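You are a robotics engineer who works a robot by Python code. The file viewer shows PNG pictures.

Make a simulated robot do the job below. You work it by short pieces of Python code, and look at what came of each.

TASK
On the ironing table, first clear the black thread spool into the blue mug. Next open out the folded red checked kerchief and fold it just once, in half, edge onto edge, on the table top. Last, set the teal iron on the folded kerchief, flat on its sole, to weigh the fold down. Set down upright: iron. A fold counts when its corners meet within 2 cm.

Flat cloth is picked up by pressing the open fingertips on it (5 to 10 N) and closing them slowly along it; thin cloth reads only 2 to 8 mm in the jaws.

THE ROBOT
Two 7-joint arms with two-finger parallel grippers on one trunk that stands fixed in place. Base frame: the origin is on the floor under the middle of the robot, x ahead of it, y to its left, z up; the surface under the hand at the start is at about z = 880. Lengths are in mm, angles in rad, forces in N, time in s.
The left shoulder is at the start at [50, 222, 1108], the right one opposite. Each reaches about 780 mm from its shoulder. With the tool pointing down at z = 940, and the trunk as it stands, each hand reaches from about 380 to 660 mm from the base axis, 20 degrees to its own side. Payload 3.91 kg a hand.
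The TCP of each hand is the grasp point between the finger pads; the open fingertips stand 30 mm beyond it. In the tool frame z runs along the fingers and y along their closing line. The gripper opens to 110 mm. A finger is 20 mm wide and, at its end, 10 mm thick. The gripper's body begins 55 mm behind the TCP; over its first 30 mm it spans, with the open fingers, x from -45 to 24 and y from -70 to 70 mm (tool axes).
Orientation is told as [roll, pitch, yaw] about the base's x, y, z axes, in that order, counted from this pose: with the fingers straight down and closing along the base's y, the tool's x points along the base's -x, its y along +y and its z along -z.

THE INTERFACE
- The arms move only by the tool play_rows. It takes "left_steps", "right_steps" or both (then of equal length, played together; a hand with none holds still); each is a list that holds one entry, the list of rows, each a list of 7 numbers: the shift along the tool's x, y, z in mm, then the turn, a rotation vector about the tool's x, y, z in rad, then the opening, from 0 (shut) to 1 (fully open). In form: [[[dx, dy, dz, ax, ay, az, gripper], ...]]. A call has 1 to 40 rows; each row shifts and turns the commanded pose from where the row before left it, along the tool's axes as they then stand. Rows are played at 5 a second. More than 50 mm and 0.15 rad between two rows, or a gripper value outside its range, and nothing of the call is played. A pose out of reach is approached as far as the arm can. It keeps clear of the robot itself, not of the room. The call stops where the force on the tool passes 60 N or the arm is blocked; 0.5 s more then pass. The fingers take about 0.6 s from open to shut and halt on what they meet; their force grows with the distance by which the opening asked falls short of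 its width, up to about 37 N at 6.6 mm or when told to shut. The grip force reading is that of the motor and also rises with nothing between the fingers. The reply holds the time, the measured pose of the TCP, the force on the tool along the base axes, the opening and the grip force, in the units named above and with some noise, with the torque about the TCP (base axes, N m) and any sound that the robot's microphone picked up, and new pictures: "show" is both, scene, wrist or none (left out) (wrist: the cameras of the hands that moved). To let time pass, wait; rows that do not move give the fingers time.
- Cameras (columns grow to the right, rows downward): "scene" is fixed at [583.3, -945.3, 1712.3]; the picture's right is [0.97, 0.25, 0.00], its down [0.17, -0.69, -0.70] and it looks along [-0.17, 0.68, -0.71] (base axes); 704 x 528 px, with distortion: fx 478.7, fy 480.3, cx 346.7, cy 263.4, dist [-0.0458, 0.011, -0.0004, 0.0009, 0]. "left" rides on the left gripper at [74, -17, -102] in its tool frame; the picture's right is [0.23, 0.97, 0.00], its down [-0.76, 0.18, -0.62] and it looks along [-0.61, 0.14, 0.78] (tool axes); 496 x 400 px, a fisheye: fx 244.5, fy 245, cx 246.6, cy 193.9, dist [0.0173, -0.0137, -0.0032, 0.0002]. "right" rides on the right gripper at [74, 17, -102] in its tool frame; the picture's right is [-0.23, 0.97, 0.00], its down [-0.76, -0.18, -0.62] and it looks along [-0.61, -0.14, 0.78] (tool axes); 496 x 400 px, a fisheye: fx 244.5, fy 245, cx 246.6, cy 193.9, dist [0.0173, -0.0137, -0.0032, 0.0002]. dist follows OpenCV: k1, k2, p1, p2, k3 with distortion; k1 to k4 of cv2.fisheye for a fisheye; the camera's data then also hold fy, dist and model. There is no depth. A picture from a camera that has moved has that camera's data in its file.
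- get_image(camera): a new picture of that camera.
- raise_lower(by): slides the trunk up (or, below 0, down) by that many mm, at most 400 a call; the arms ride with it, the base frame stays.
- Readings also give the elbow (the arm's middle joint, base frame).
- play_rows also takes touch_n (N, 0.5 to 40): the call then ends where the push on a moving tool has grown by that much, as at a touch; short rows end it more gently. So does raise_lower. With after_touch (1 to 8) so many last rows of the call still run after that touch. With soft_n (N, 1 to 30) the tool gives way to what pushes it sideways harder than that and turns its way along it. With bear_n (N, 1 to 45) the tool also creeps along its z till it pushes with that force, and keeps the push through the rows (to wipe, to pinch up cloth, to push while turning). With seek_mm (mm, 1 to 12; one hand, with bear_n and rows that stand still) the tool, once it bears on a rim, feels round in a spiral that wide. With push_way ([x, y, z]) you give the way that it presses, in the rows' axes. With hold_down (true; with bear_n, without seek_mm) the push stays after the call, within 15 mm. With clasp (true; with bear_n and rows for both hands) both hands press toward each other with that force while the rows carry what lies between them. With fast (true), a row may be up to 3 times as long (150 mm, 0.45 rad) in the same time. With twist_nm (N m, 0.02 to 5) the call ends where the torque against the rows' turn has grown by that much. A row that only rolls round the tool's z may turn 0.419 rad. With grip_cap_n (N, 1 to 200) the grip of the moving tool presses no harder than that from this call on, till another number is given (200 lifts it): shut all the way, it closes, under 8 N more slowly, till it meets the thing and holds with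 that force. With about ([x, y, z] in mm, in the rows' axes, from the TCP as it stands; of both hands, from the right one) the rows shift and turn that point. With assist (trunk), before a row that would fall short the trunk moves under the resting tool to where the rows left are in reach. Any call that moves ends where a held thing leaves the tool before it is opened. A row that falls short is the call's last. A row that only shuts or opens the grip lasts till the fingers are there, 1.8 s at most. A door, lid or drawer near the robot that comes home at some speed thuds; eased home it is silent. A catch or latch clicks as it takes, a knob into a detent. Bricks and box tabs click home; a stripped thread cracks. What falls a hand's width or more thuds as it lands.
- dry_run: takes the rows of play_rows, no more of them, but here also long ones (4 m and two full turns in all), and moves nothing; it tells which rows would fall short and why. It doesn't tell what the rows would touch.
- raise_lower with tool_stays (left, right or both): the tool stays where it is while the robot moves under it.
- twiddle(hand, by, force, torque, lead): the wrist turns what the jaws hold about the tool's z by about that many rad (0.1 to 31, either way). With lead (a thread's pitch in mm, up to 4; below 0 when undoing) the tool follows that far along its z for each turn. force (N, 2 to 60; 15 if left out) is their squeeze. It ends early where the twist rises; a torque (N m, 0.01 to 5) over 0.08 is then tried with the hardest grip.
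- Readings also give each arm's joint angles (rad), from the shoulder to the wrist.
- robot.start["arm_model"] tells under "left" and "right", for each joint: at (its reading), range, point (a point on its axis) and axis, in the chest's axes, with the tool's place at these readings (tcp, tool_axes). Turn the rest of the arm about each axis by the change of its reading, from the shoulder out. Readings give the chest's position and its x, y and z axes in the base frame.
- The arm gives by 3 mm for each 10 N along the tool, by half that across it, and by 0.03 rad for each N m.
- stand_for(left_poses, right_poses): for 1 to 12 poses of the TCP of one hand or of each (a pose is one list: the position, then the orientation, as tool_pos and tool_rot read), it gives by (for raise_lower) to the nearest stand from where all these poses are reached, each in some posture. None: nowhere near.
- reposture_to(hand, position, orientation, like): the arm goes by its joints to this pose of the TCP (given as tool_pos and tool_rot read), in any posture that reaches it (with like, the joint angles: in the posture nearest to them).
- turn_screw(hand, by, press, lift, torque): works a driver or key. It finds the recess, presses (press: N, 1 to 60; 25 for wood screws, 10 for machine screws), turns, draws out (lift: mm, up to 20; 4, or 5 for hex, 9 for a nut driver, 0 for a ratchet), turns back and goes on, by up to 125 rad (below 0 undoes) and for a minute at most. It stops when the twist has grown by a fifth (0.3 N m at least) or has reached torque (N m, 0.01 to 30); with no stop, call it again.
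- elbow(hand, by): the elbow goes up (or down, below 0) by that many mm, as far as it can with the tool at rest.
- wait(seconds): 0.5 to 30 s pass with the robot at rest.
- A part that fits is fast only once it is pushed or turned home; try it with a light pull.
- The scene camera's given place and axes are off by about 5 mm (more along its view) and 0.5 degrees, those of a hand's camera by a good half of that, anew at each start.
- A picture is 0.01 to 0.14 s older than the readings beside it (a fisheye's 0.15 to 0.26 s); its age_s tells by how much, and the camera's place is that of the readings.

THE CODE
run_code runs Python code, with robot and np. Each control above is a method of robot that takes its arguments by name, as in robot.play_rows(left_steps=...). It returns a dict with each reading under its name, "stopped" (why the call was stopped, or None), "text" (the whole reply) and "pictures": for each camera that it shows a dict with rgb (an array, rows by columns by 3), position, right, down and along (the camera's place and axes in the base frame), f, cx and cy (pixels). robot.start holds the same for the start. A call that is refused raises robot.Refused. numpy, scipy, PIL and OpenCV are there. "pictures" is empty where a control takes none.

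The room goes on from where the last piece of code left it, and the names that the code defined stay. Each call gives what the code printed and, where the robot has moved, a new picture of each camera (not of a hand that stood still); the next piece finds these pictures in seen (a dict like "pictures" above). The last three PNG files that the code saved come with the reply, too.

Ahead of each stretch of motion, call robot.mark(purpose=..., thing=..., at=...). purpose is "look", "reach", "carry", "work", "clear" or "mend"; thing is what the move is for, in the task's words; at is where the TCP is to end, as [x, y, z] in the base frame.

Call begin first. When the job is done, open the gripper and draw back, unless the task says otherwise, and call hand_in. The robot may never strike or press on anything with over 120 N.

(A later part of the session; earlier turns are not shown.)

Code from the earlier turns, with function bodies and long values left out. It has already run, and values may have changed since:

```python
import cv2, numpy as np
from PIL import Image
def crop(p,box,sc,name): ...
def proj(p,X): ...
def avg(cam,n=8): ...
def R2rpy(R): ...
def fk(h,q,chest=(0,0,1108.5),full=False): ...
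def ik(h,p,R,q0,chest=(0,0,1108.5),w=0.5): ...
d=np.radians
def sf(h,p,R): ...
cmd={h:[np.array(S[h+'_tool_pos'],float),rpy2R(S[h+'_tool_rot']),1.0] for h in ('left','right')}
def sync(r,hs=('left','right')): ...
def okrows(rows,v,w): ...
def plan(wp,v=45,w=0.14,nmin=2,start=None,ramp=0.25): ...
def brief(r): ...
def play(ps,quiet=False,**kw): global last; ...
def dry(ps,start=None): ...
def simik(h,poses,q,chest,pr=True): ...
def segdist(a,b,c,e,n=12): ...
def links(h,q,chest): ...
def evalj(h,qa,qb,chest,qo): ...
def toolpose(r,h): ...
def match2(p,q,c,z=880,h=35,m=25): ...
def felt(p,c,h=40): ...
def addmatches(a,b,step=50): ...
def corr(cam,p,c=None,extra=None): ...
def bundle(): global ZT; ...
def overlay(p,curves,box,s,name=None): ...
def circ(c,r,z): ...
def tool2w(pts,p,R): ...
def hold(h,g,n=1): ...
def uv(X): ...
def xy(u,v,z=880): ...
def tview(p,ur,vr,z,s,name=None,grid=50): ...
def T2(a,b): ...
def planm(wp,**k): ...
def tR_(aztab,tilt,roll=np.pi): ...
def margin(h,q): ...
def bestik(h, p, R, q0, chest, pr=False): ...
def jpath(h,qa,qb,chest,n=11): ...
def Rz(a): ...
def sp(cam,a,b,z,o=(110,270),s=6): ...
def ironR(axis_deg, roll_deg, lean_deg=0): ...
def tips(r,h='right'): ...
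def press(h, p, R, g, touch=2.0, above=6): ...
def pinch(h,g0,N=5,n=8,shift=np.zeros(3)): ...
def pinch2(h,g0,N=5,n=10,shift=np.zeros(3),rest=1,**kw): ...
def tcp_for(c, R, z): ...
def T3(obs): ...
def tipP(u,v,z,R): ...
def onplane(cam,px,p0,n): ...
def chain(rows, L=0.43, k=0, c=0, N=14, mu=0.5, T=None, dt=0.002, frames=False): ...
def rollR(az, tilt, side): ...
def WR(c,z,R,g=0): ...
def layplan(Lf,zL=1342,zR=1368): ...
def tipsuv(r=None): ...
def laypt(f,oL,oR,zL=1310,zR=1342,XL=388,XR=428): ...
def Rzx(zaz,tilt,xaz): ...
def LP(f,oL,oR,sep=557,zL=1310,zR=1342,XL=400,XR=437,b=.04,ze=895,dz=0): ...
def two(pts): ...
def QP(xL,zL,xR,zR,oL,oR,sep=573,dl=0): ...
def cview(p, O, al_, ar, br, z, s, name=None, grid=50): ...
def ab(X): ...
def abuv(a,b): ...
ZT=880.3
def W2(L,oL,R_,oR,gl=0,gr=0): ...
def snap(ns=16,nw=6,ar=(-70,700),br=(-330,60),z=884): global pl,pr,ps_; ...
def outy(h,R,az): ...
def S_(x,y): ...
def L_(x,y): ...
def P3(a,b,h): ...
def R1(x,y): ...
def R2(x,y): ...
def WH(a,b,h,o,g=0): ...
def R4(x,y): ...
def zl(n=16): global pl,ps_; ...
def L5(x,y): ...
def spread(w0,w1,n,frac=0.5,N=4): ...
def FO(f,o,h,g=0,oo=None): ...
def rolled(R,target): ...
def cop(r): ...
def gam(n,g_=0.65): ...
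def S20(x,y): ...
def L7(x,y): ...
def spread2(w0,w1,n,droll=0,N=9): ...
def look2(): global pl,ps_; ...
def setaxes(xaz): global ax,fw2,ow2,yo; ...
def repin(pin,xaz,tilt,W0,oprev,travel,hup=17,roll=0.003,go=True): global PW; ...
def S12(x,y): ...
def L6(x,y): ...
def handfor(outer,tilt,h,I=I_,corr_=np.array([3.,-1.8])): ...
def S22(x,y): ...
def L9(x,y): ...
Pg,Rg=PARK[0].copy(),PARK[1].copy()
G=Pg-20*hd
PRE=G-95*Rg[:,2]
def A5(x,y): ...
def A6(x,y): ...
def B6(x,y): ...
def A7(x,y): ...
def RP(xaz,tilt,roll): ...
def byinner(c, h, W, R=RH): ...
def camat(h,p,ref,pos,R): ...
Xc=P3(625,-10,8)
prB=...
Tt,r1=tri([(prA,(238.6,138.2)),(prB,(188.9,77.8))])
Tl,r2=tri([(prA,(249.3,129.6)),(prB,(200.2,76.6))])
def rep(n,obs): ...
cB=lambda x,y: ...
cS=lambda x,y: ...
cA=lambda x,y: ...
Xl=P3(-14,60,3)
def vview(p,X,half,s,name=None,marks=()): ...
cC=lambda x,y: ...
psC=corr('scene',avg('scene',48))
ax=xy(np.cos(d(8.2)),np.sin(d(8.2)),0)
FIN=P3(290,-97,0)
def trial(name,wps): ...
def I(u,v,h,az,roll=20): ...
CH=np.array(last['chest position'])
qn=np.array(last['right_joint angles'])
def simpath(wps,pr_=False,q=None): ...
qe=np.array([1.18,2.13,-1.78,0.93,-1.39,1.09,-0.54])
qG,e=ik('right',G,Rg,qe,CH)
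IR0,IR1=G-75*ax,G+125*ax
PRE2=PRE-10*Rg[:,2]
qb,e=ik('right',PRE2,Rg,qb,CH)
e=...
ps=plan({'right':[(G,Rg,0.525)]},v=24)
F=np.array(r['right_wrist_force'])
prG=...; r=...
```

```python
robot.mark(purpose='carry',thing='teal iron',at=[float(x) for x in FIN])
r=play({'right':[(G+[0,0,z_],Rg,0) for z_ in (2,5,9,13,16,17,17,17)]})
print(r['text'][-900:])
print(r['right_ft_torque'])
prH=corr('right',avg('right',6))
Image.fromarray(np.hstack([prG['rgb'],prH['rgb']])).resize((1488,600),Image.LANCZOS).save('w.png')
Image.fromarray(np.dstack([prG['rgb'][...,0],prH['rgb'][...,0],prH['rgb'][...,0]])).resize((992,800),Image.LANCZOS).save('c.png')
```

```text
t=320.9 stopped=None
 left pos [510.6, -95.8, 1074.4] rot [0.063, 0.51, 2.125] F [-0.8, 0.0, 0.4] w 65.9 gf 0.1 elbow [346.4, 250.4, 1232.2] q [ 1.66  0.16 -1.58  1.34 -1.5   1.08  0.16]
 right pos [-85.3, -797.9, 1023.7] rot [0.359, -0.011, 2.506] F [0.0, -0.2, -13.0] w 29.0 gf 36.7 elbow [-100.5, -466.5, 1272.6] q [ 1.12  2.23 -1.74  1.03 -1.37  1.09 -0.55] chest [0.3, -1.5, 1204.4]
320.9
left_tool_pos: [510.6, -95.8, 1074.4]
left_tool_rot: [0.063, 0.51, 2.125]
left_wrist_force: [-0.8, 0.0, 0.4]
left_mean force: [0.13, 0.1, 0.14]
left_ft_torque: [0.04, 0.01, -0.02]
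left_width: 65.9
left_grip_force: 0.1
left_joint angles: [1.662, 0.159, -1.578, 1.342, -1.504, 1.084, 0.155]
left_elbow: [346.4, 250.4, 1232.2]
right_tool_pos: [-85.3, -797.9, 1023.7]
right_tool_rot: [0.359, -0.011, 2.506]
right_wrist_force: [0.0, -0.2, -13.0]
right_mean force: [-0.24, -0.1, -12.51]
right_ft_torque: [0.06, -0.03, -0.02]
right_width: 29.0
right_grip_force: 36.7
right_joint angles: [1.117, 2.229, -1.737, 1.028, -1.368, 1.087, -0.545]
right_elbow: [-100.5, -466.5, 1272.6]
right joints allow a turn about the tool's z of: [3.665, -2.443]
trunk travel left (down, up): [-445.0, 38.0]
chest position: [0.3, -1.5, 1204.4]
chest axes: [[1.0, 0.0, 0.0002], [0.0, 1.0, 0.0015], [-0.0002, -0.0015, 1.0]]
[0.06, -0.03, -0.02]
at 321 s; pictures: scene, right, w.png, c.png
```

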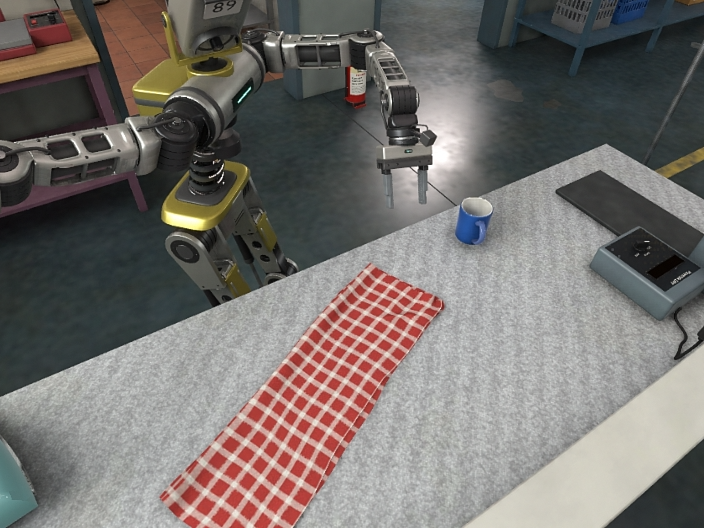

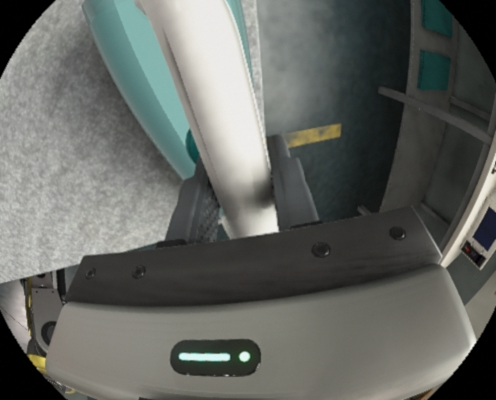

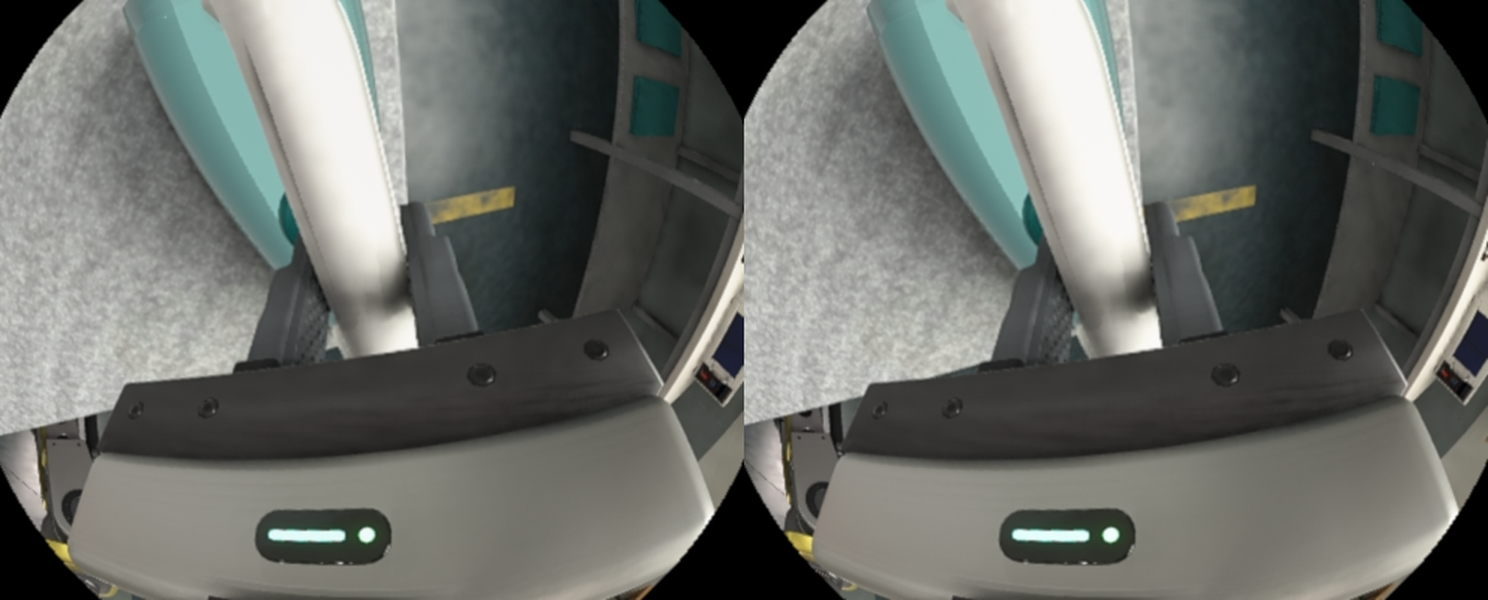

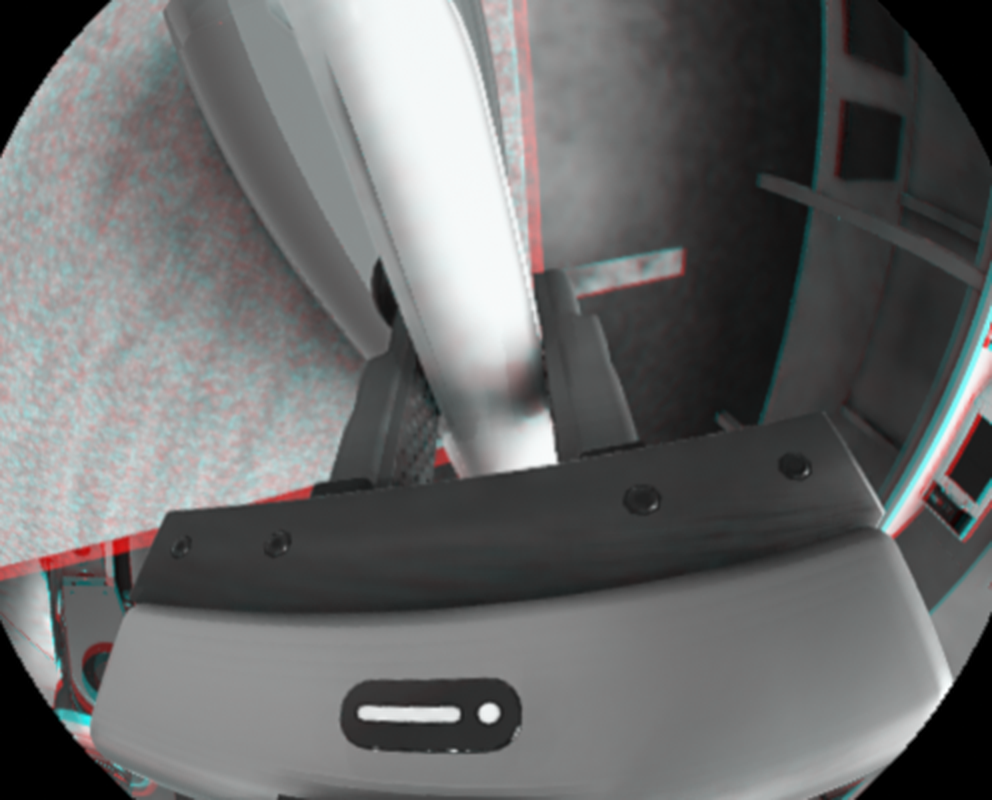

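```python
def I0(u,v,h,az): return (xy(u,v,1007.1+h),ironR(az,20),0)
uF=uv(FIN)
wps=[I0(530,-450,36,36),I0(575,-250,47,80),I0(uF[0],uF[1],42,115.7)]
for v_ in (18,19,20,21,22,23):
    ps=plan({'right':wps},v=v_,w=0.09,ramp=0.2)
    if len(ps['right'])<=40: break
print(v_,len(ps['right']))
r=dry(ps)
if 'every row' in r['text'] and len(ps['right'])<=40:
    robot.mark(purpose='carry',thing='teal iron',at=[float(x) for x in FIN])
    r=play(ps); print(r['right_ft_torque'],[l for l in r['text'].split('\n') if 'sound' in l or 'heard' in l])
    prJ=corr('right',avg('right',6)); psE=corr('scene',avg('scene',12)); plE=corr('left',avg('left',6))
    Image.fromarray(np.dstack([prH['rgb'][...,0],prJ['rgb'][...,0],prJ['rgb'][...,0]])).resize((992,800),Image.LANCZOS).save('c.png')
    crop(psE,(140,220,480,528),4,'s.png')
    Image.fromarray(np.hstack([plE['rgb'],prJ['rgb']])).resize((1488,600),Image.LANCZOS).save('w.png')
```

```text
19 40
40 rows: every row is in reach
t=329.3 stopped=None
 left pos [512.4, -95.7, 1074.4] rot [0.066, 0.51, 2.124] F [-0.4, 0.6, 0.1] w 65.9 gf 0.0 elbow [346.4, 249.8, 1231.5] q [ 1.66  0.16 -1.58  1.34 -1.5   1.08  0.16]
 right pos [411.2, -481.9, 1047.3] rot [0.352, -0.005, -1.908] F [-1.0, 0.2, -12.4] w 29.0 gf 36.4 elbow [68.7, -521.2, 1205.5] q [ 0.82  1.58 -0.75  1.86 -1.76  1.35 -0.94] chest [1.0, -1.2, 1202.1]
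[-0.06, -0.01, -0.01] []
at 329 s; pictures: scene, right, c.png, s.png, w.png
```

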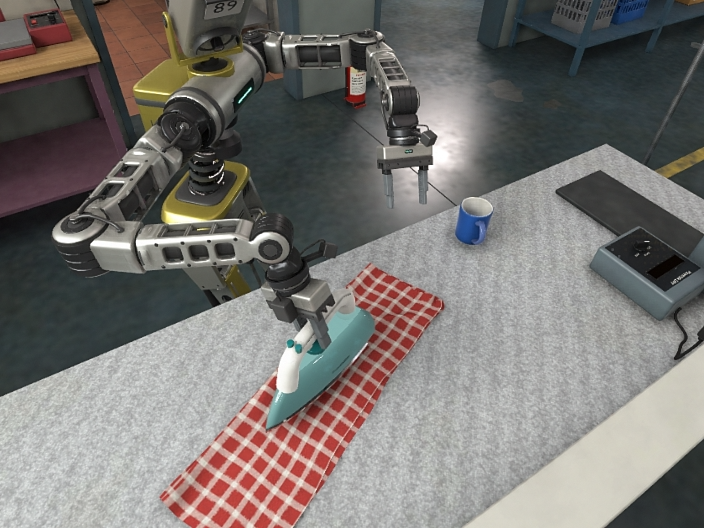

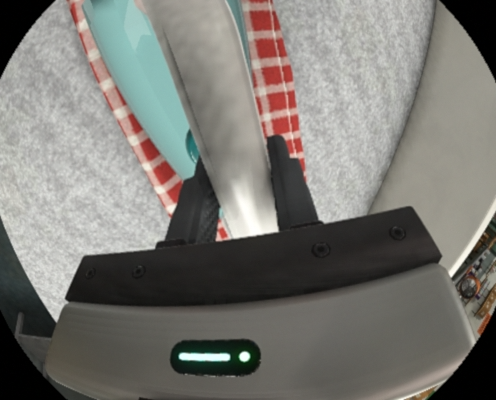

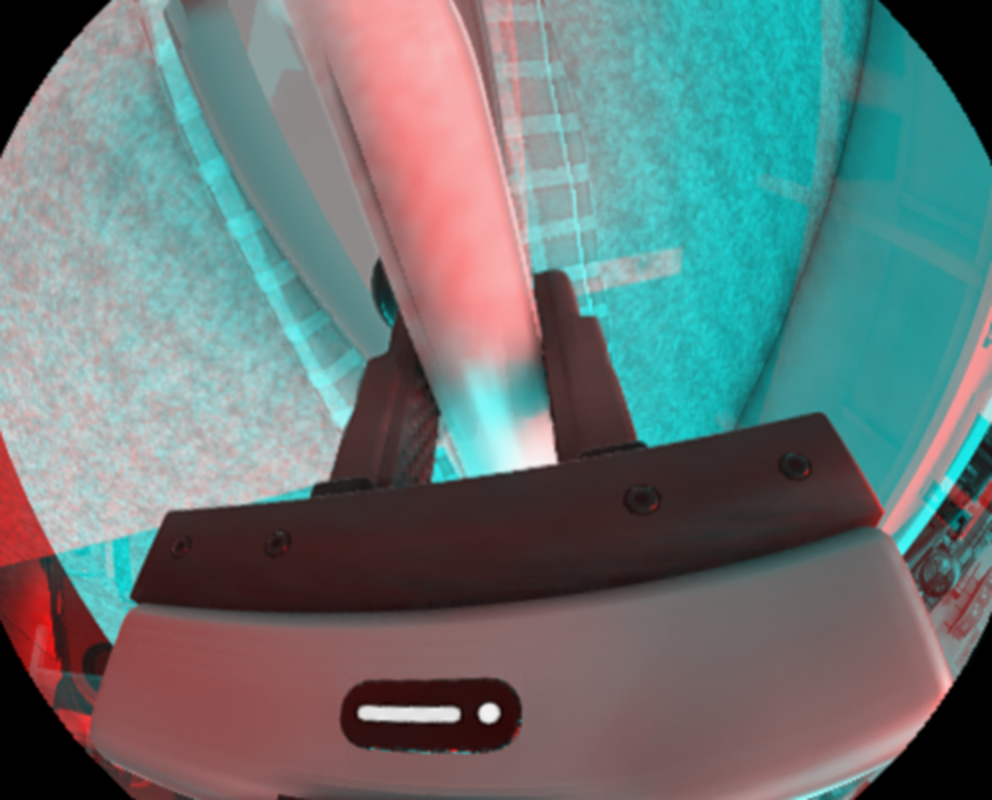

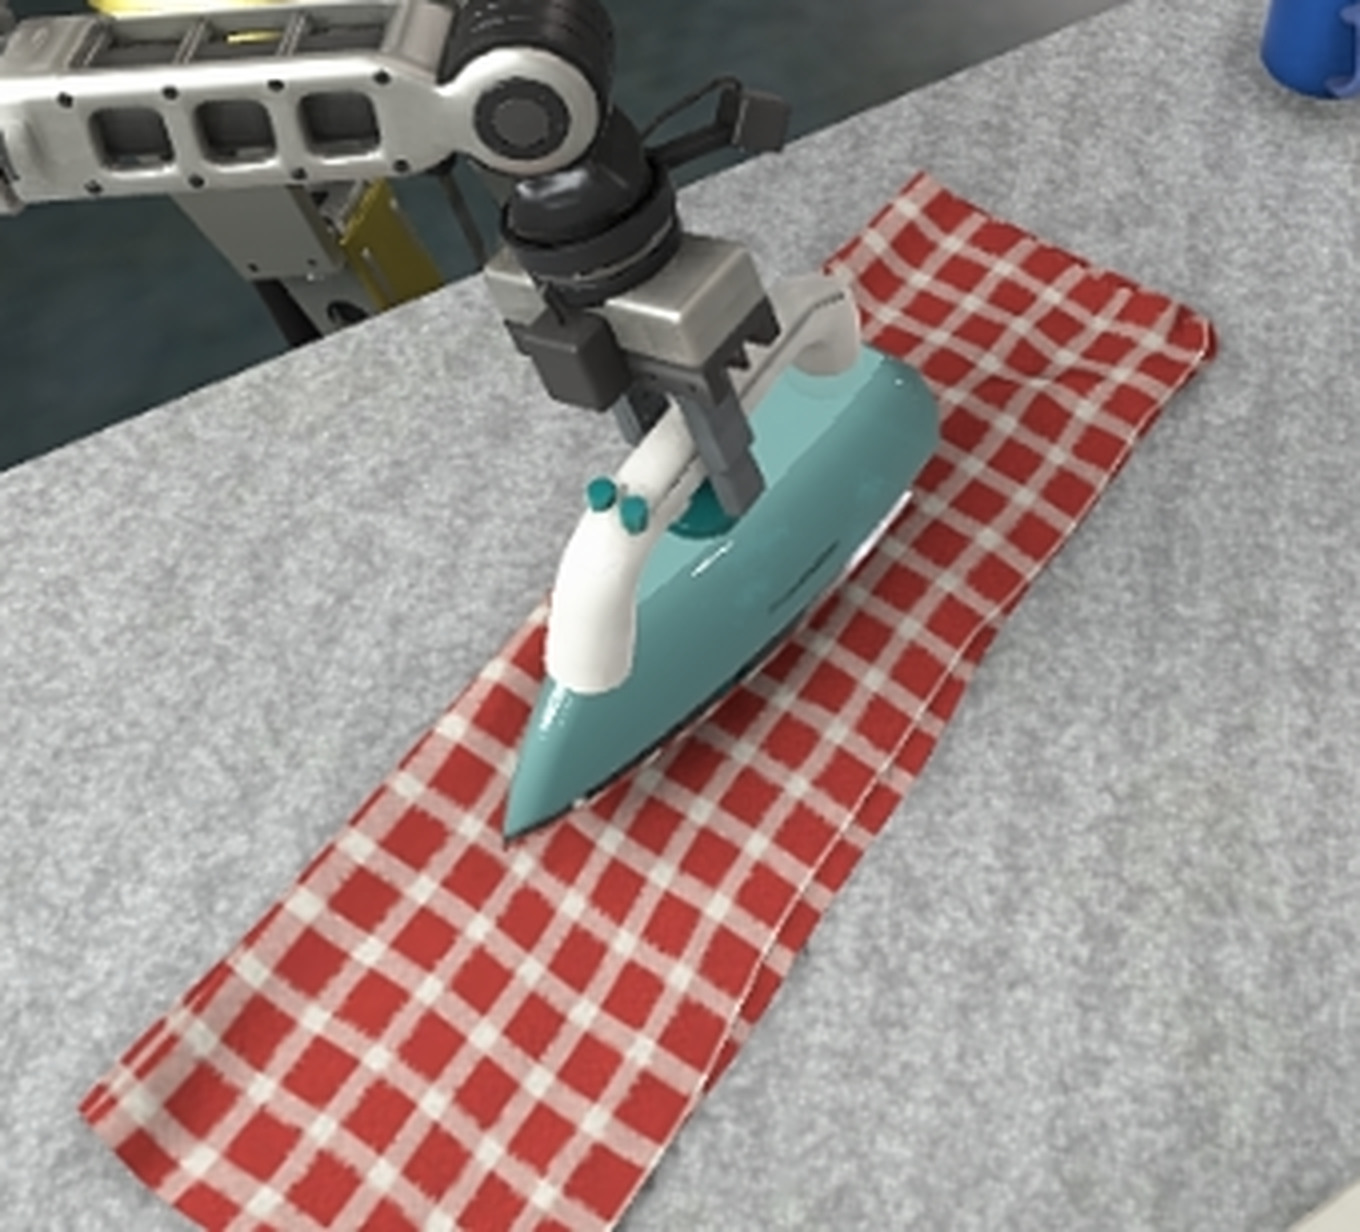

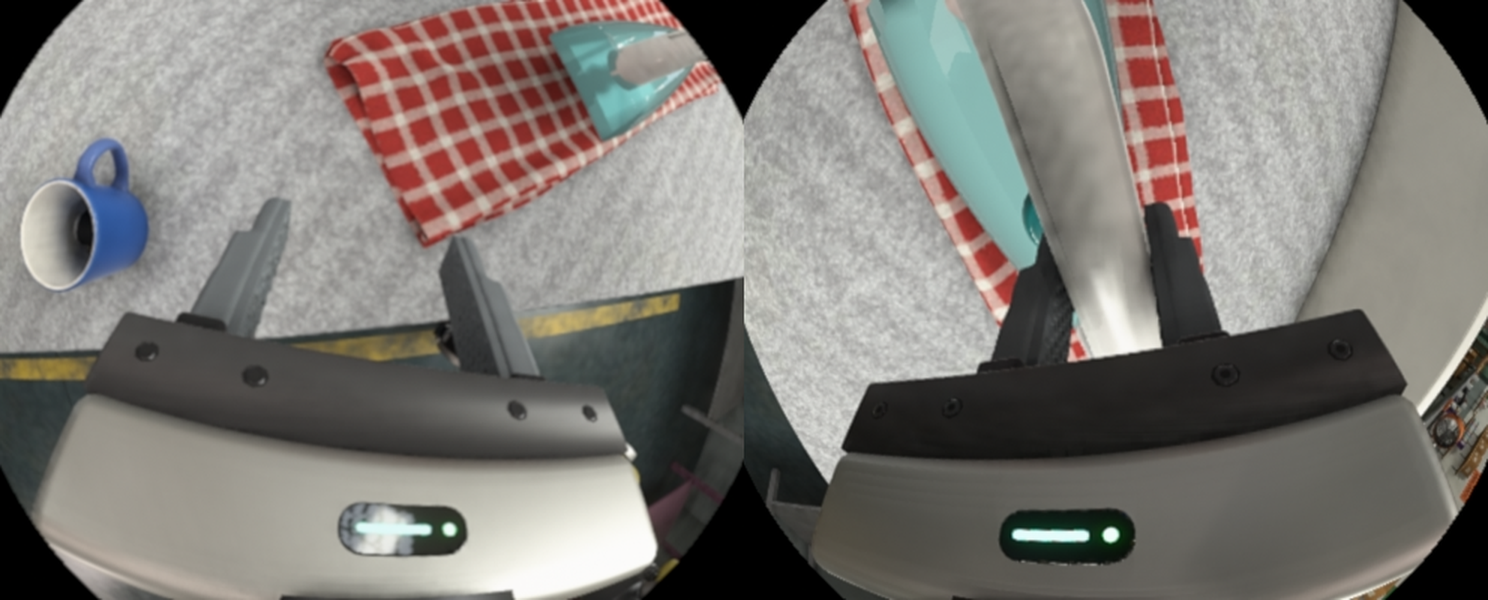

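```python
hs=[39,34,29,24,19,15,12,10,8,6.5,5,3.5,2,0.5,-1]
ps={'right':[I0(uF[0],uF[1],h_,115.7) for h_ in hs]}
r=play(ps,touch_n=9)
print(r['stopped'],r['right_ft_torque'],r['right_tool_pos'][2]-1007.1)
last=robot.wait(seconds=0.5); print([l for l in last['text'].split('\n') if l.startswith('right')])
psF=corr('scene',avg('scene',12)); crop(psF,(140,220,480,528),4,'s.png')
```

```text
t=332.4 stopped=None
 left pos [511.4, -95.0, 1073.7] rot [0.066, 0.511, 2.124] F [-0.5, 0.0, 0.6] w 65.9 gf 0.1 elbow [346.4, 249.8, 1231.5] q [ 1.66  0.16 -1.58  1.34 -1.5   1.08  0.16]
 right pos [411.4, -480.5, 1008.4] rot [0.354, -0.009, -1.91] F [-1.9, 0.4, -3.4] w 29.0 gf 37.4 elbow [67.8, -518.9, 1202.1] q [ 0.75  1.58 -0.81  1.86 -1.81  1.23 -0.9 ] chest [1.1, 0.2, 1203.3]
None [-0.19, 0.04, 0.01] 1.2999999999999545
['right_tool_pos: [410.9, -480.3, 1008.1]', 'right_tool_rot: [0.36, -0.012, -1.909]', 'right_wrist_force: [0.7, 0.2, 0.7]', 'right_mean force: [1.11, 0.16, -1.07]', 'right_ft_torque: [-0.23, -0.08, -0.04]', 'right_width: 29.0', 'right_grip_force: 36.7', 'right_joint angles: [0.749, 1.585, -0.813, 1.869, -1.81, 1.225, -0.899]', 'right_elbow: [64.8, -521.6, 1205.0]']
at 333 s; pictures: scene, right, s.png
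```

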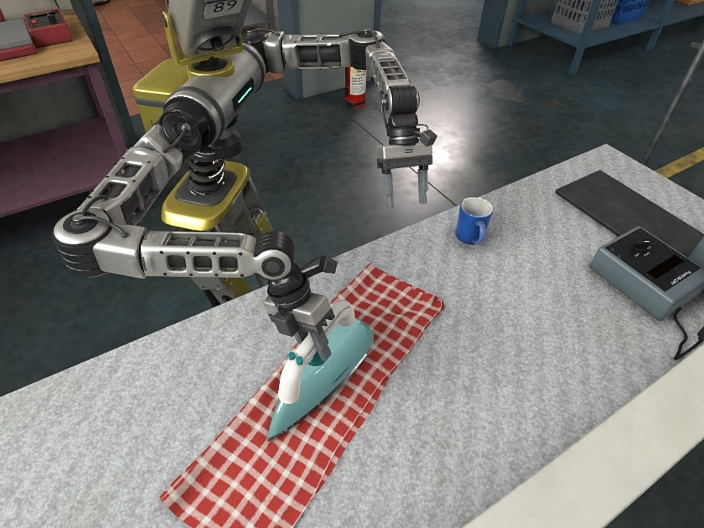

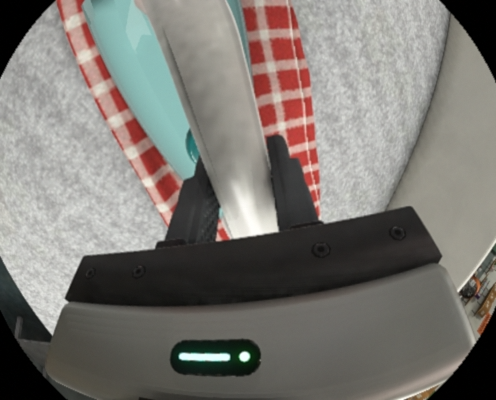

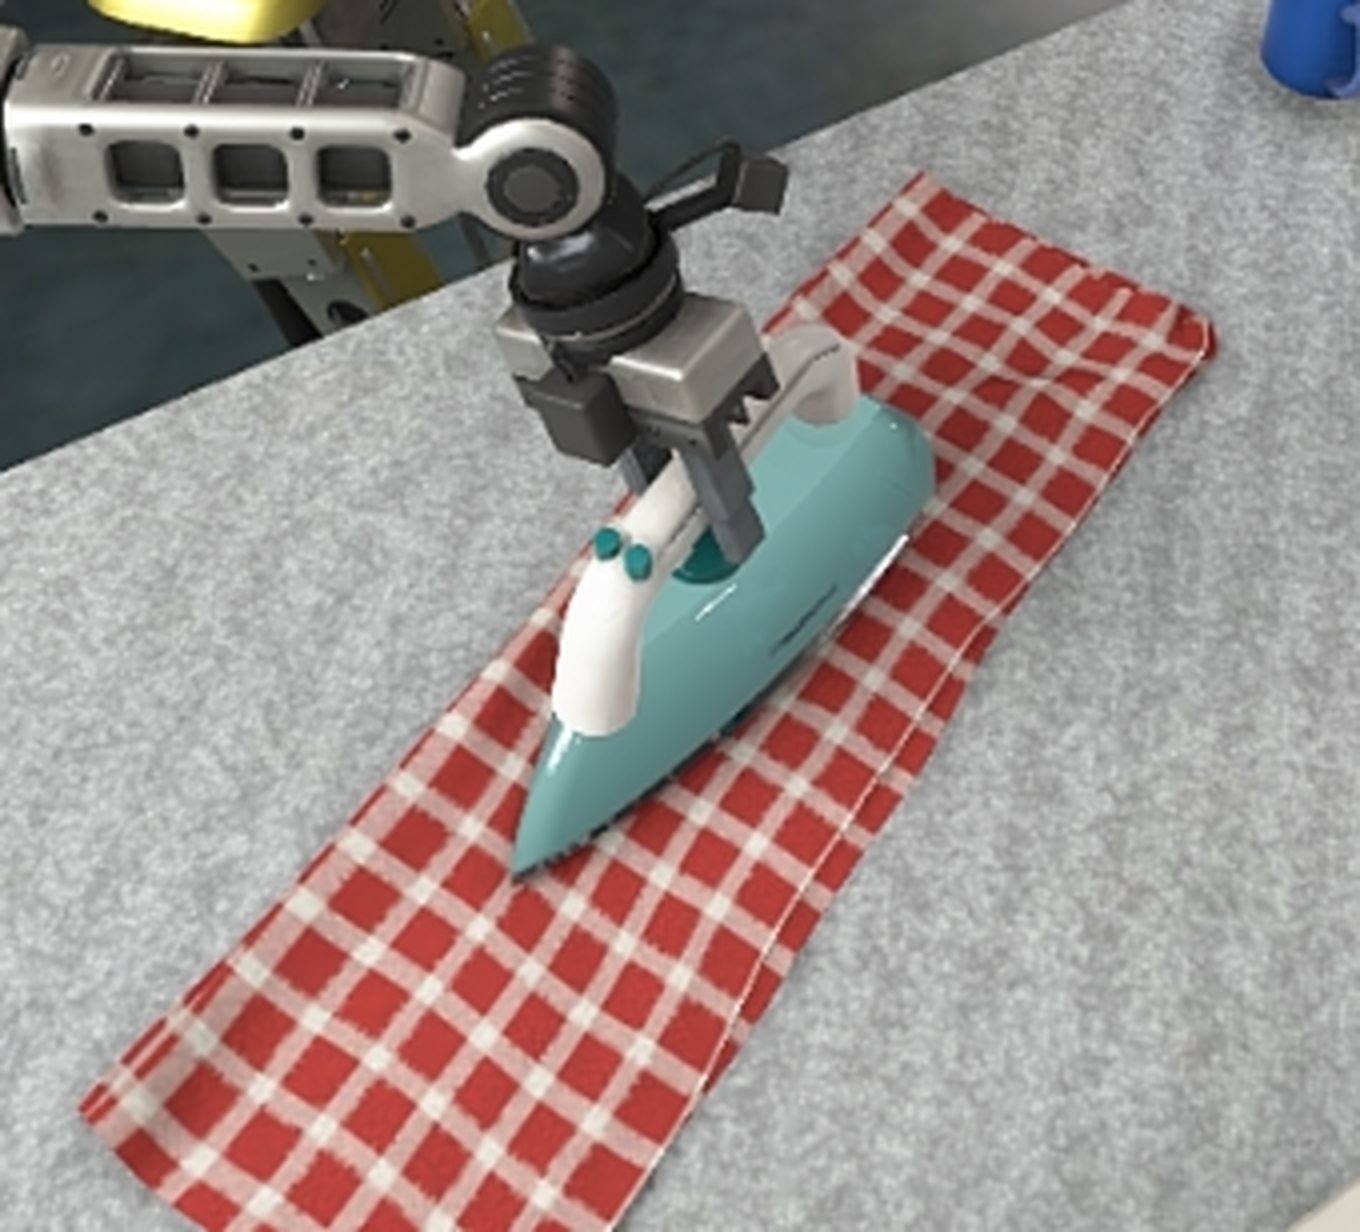

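```python
Pc,Rc=cmd['right'][0].copy(),cmd['right'][1].copy()
wEnd=WH(560,-170,130,(15,35,20),0.6)
q_=camat('right',prB,{'right_tool_pos':[289.6,-784.2,948.2],'right_tool_rot':[0.001,0.879,2.493]},wEnd[0],wEnd[1]); print(proj(q_,Xc))
op=[(Pc,Rc,g_) for g_ in (0.3,0.42,0.55,0.55)]
st={'right':[Pc,Rc,0.55]}
out=plan({'right':[(Pc-45*Rc[:,2],Rc,0.55),(Pc-95*Rc[:,2],Rc,0.55),(P3(420,-165,215),Rzx(20,27,70),0.6),wEnd]},v=35,w=0.13,start=st)['right']
axf=xy(np.cos(d(115.7)),np.sin(d(115.7)),0); H0,H1=Pc-75*axf,Pc+115*axf
for P,R,g in out:
    tp=[P+R@[0,y,30] for y in (-35,35)]; print(ab(P).round(),round(P[2]-ZT),round(min(segdist(t,t,H0,H1) for t in tp)),end=' | ')
ps={'right':op+out}; print(len(ps['right']))
r=dry(ps)
if 'every row' in r['text']:
    robot.mark(purpose='clear',thing='teal iron',at=[float(x) for x in wEnd[0]])
    r=play(ps); print([l for l in r['text'].split('\n') if not l.startswith(('left','right','chest','trunk'))])
    psG=corr('scene',avg('scene',32)); prK=corr('right',avg('right',16)); plK=corr('left',avg('left',16))
    crop(psG,(140,220,480,528),4,'s.png')
    Image.fromarray(np.hstack([plK['rgb'],prK['rgb']])).resize((1488,600),Image.LANCZOS).save('w.png')
    ims=[vview(psC,Xl,35,6),vview(psG,Xl,35,6),vview(plK,Xl,35,6),vview(prB,Xc,35,6),vview(prK,Xc,35,6,marks=[(Tt,(0,255,0)),(Tl,(0,0,255))]),vview(plE,Xl,35,6)]
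    Image.fromarray(np.vstack([np.hstack(ims[:3]),np.hstack(ims[3:])])).save('c.png')
```

```text
[248.22851285  28.17727343]
[290. -99.] 131 43 | [ 289. -104.] 145 37 | [ 289. -111.] 166 38 | [ 287. -121.] 198 58 | [ 288. -132.] 215 74 | [ 301. -142.] 215 74 | [ 323. -149.] 215 75 | [ 350. -154.] 215 76 | [ 379. -159.] 215 83 | [ 406. -163.] 215 86 | [ 428. -167.] 215 93 | [ 448. -171.] 212 101 | [ 468. -174.] 206 110 | [ 487. -178.] 198 120 | [ 506. -181.] 188 132 | [ 523. -183.] 178 144 | [ 536. -185.] 169 155 | [ 546. -186.] 162 163 | [ 552. -186.] 157 169 | [ 555. -186.] 155 171 | 24
24 rows: every row is in reach
t=340.5 stopped=None
 left pos [511.1, -95.0, 1073.8] rot [0.066, 0.511, 2.124] F [-0.4, -0.1, 0.0] w 65.9 gf 0.0 elbow [346.4, 249.8, 1231.5] q [ 1.66  0.16 -1.58  1.34 -1.5   1.09  0.16]
 right pos [263.3, -717.7, 1034.0] rot [0.082, 0.61, 2.75] F [0.2, 0.3, 0.4] w 65.5 gf 0.2 elbow [-53.6, -497.5, 1267.5] q [ 1.05  2.05 -1.41  1.5  -1.26  0.67 -0.19] chest [1.0, -0.1, 1204.2]
['time: 340.5']
at 341 s; pictures: scene, right, s.png, w.png, c.png
```

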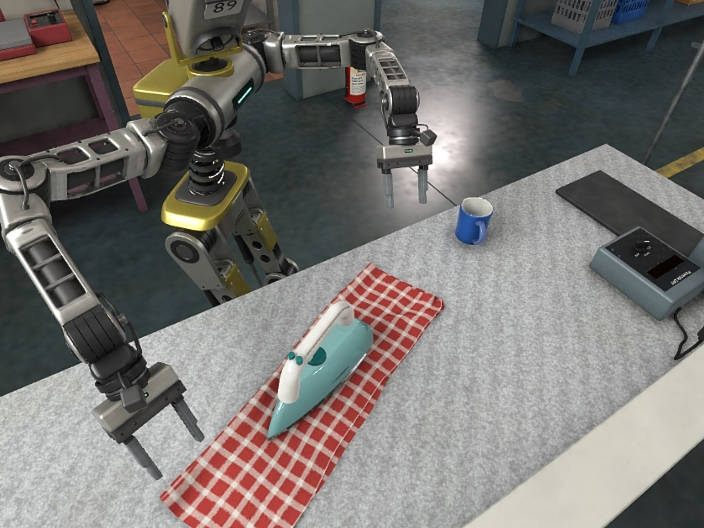

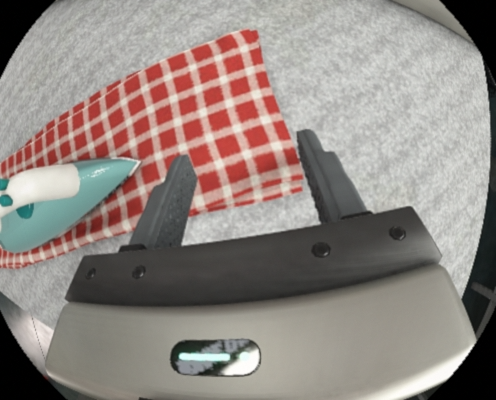

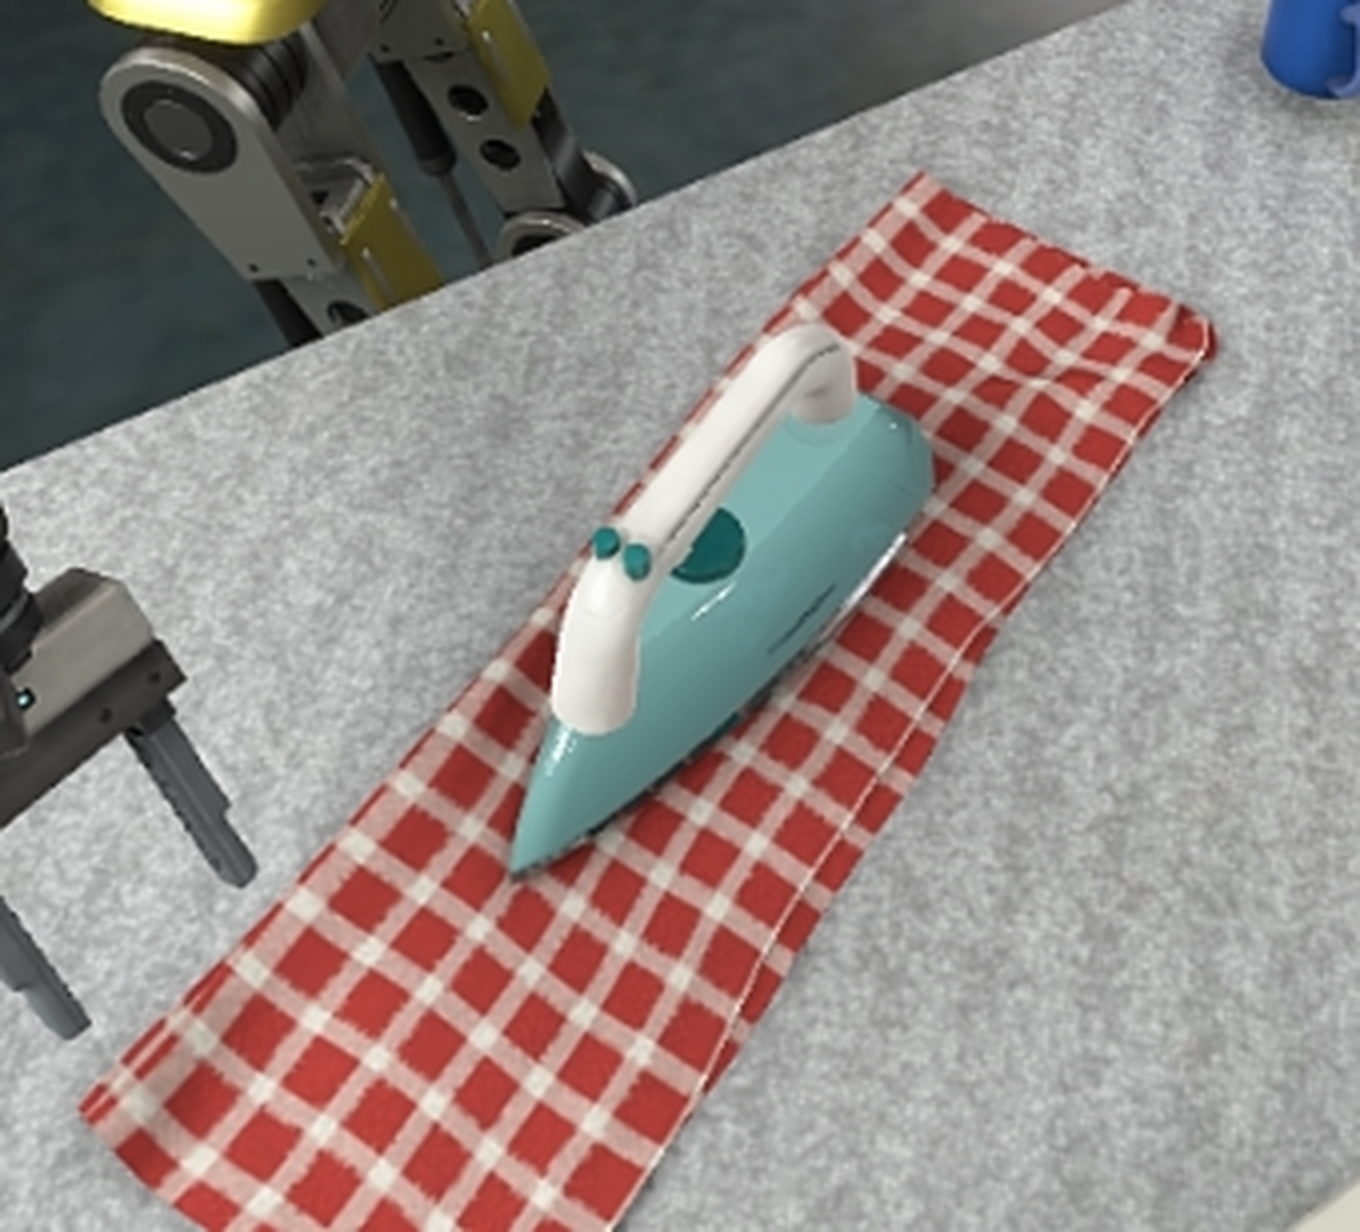

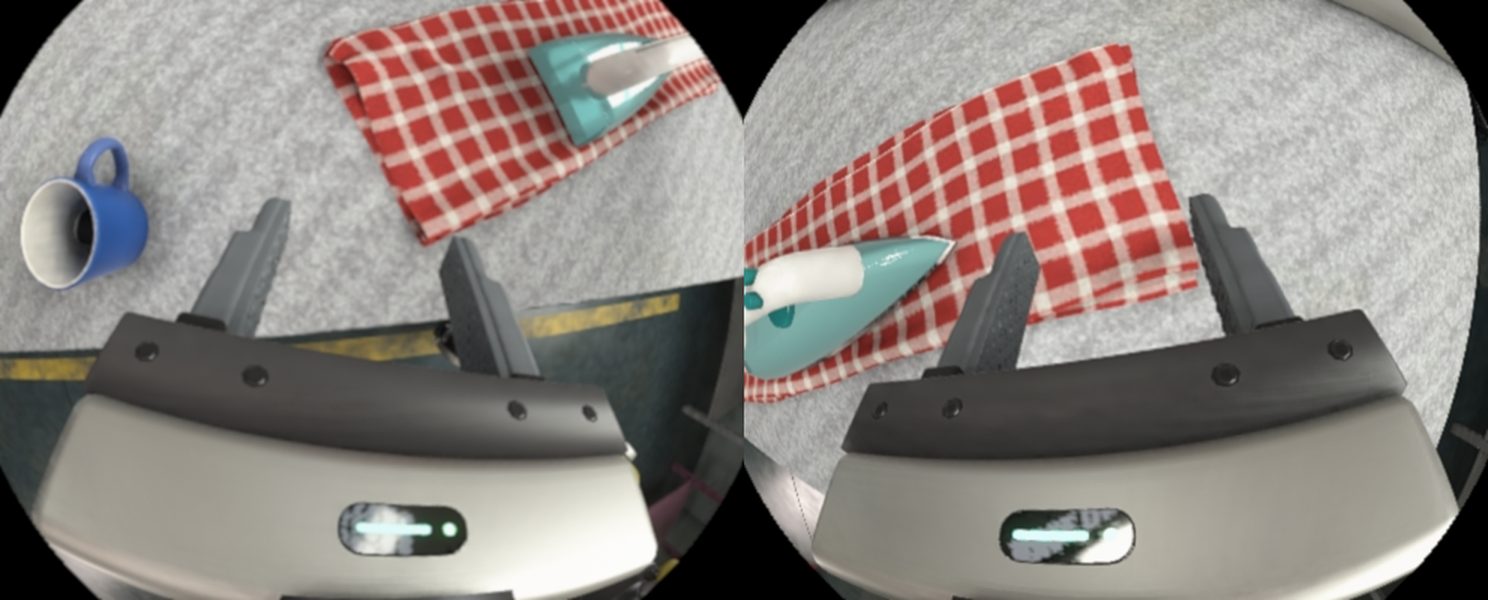

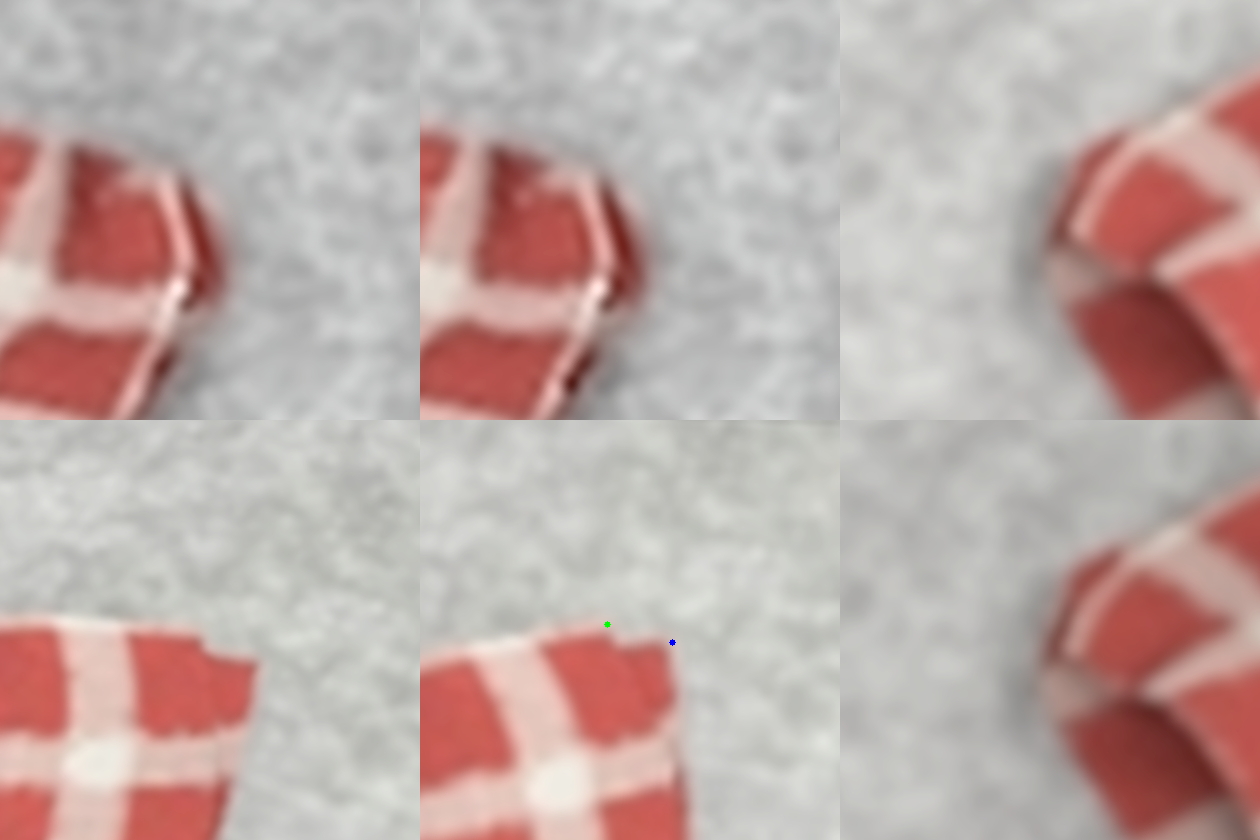

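```python
s0=robot.start['pictures']['scene']['rgb']
Image.fromarray(np.hstack([s0,psG['rgb']])).save('s.png')
a_=np.array(Image.fromarray(s0).crop((430,140,704,400)).resize((685,650),Image.LANCZOS)); b_=np.array(Image.fromarray(psG['rgb']).crop((430,140,704,400)).resize((685,650),Image.LANCZOS))
Image.fromarray(np.hstack([a_,b_])).save('c.png')
```

```text
at 341 s; pictures: s.png, c.png
```

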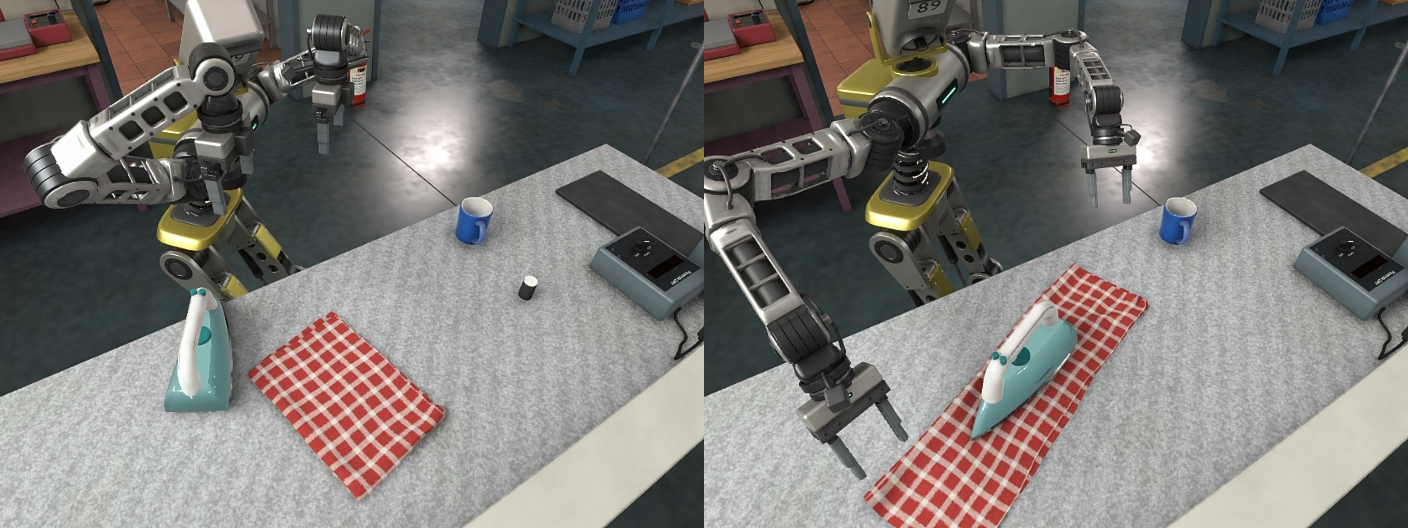

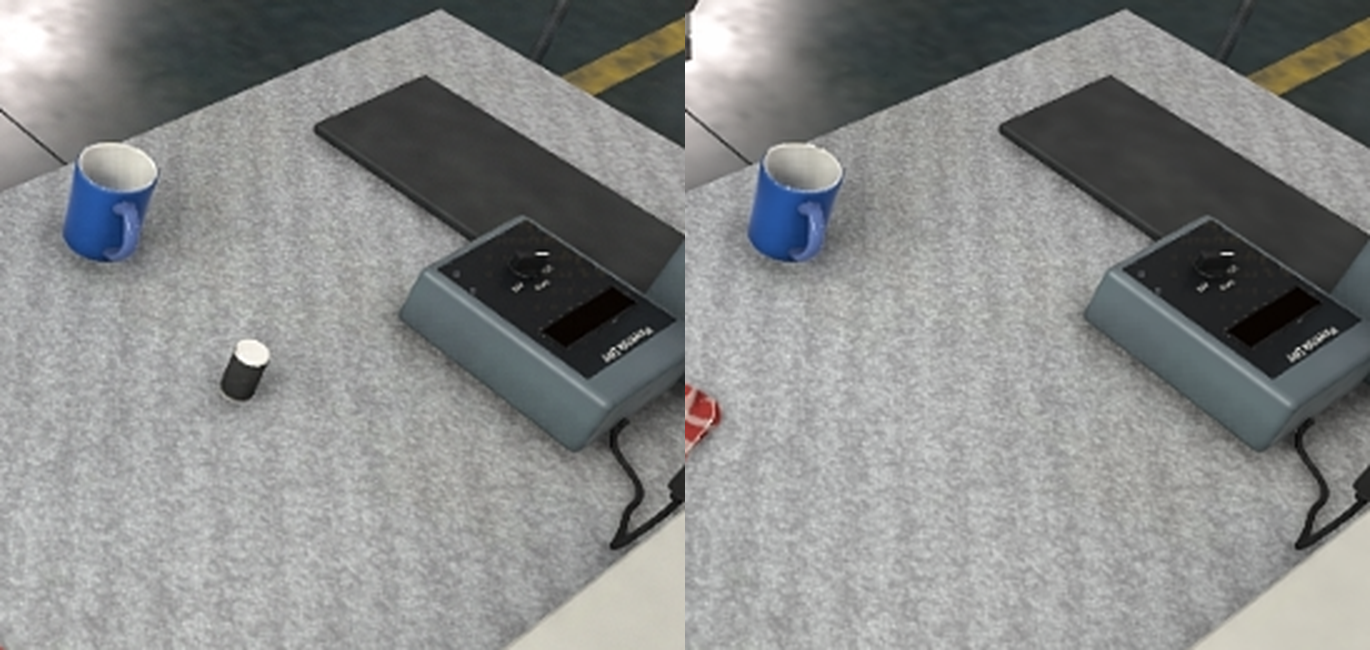

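Request:
hand_in()

```text
Handed in.
```

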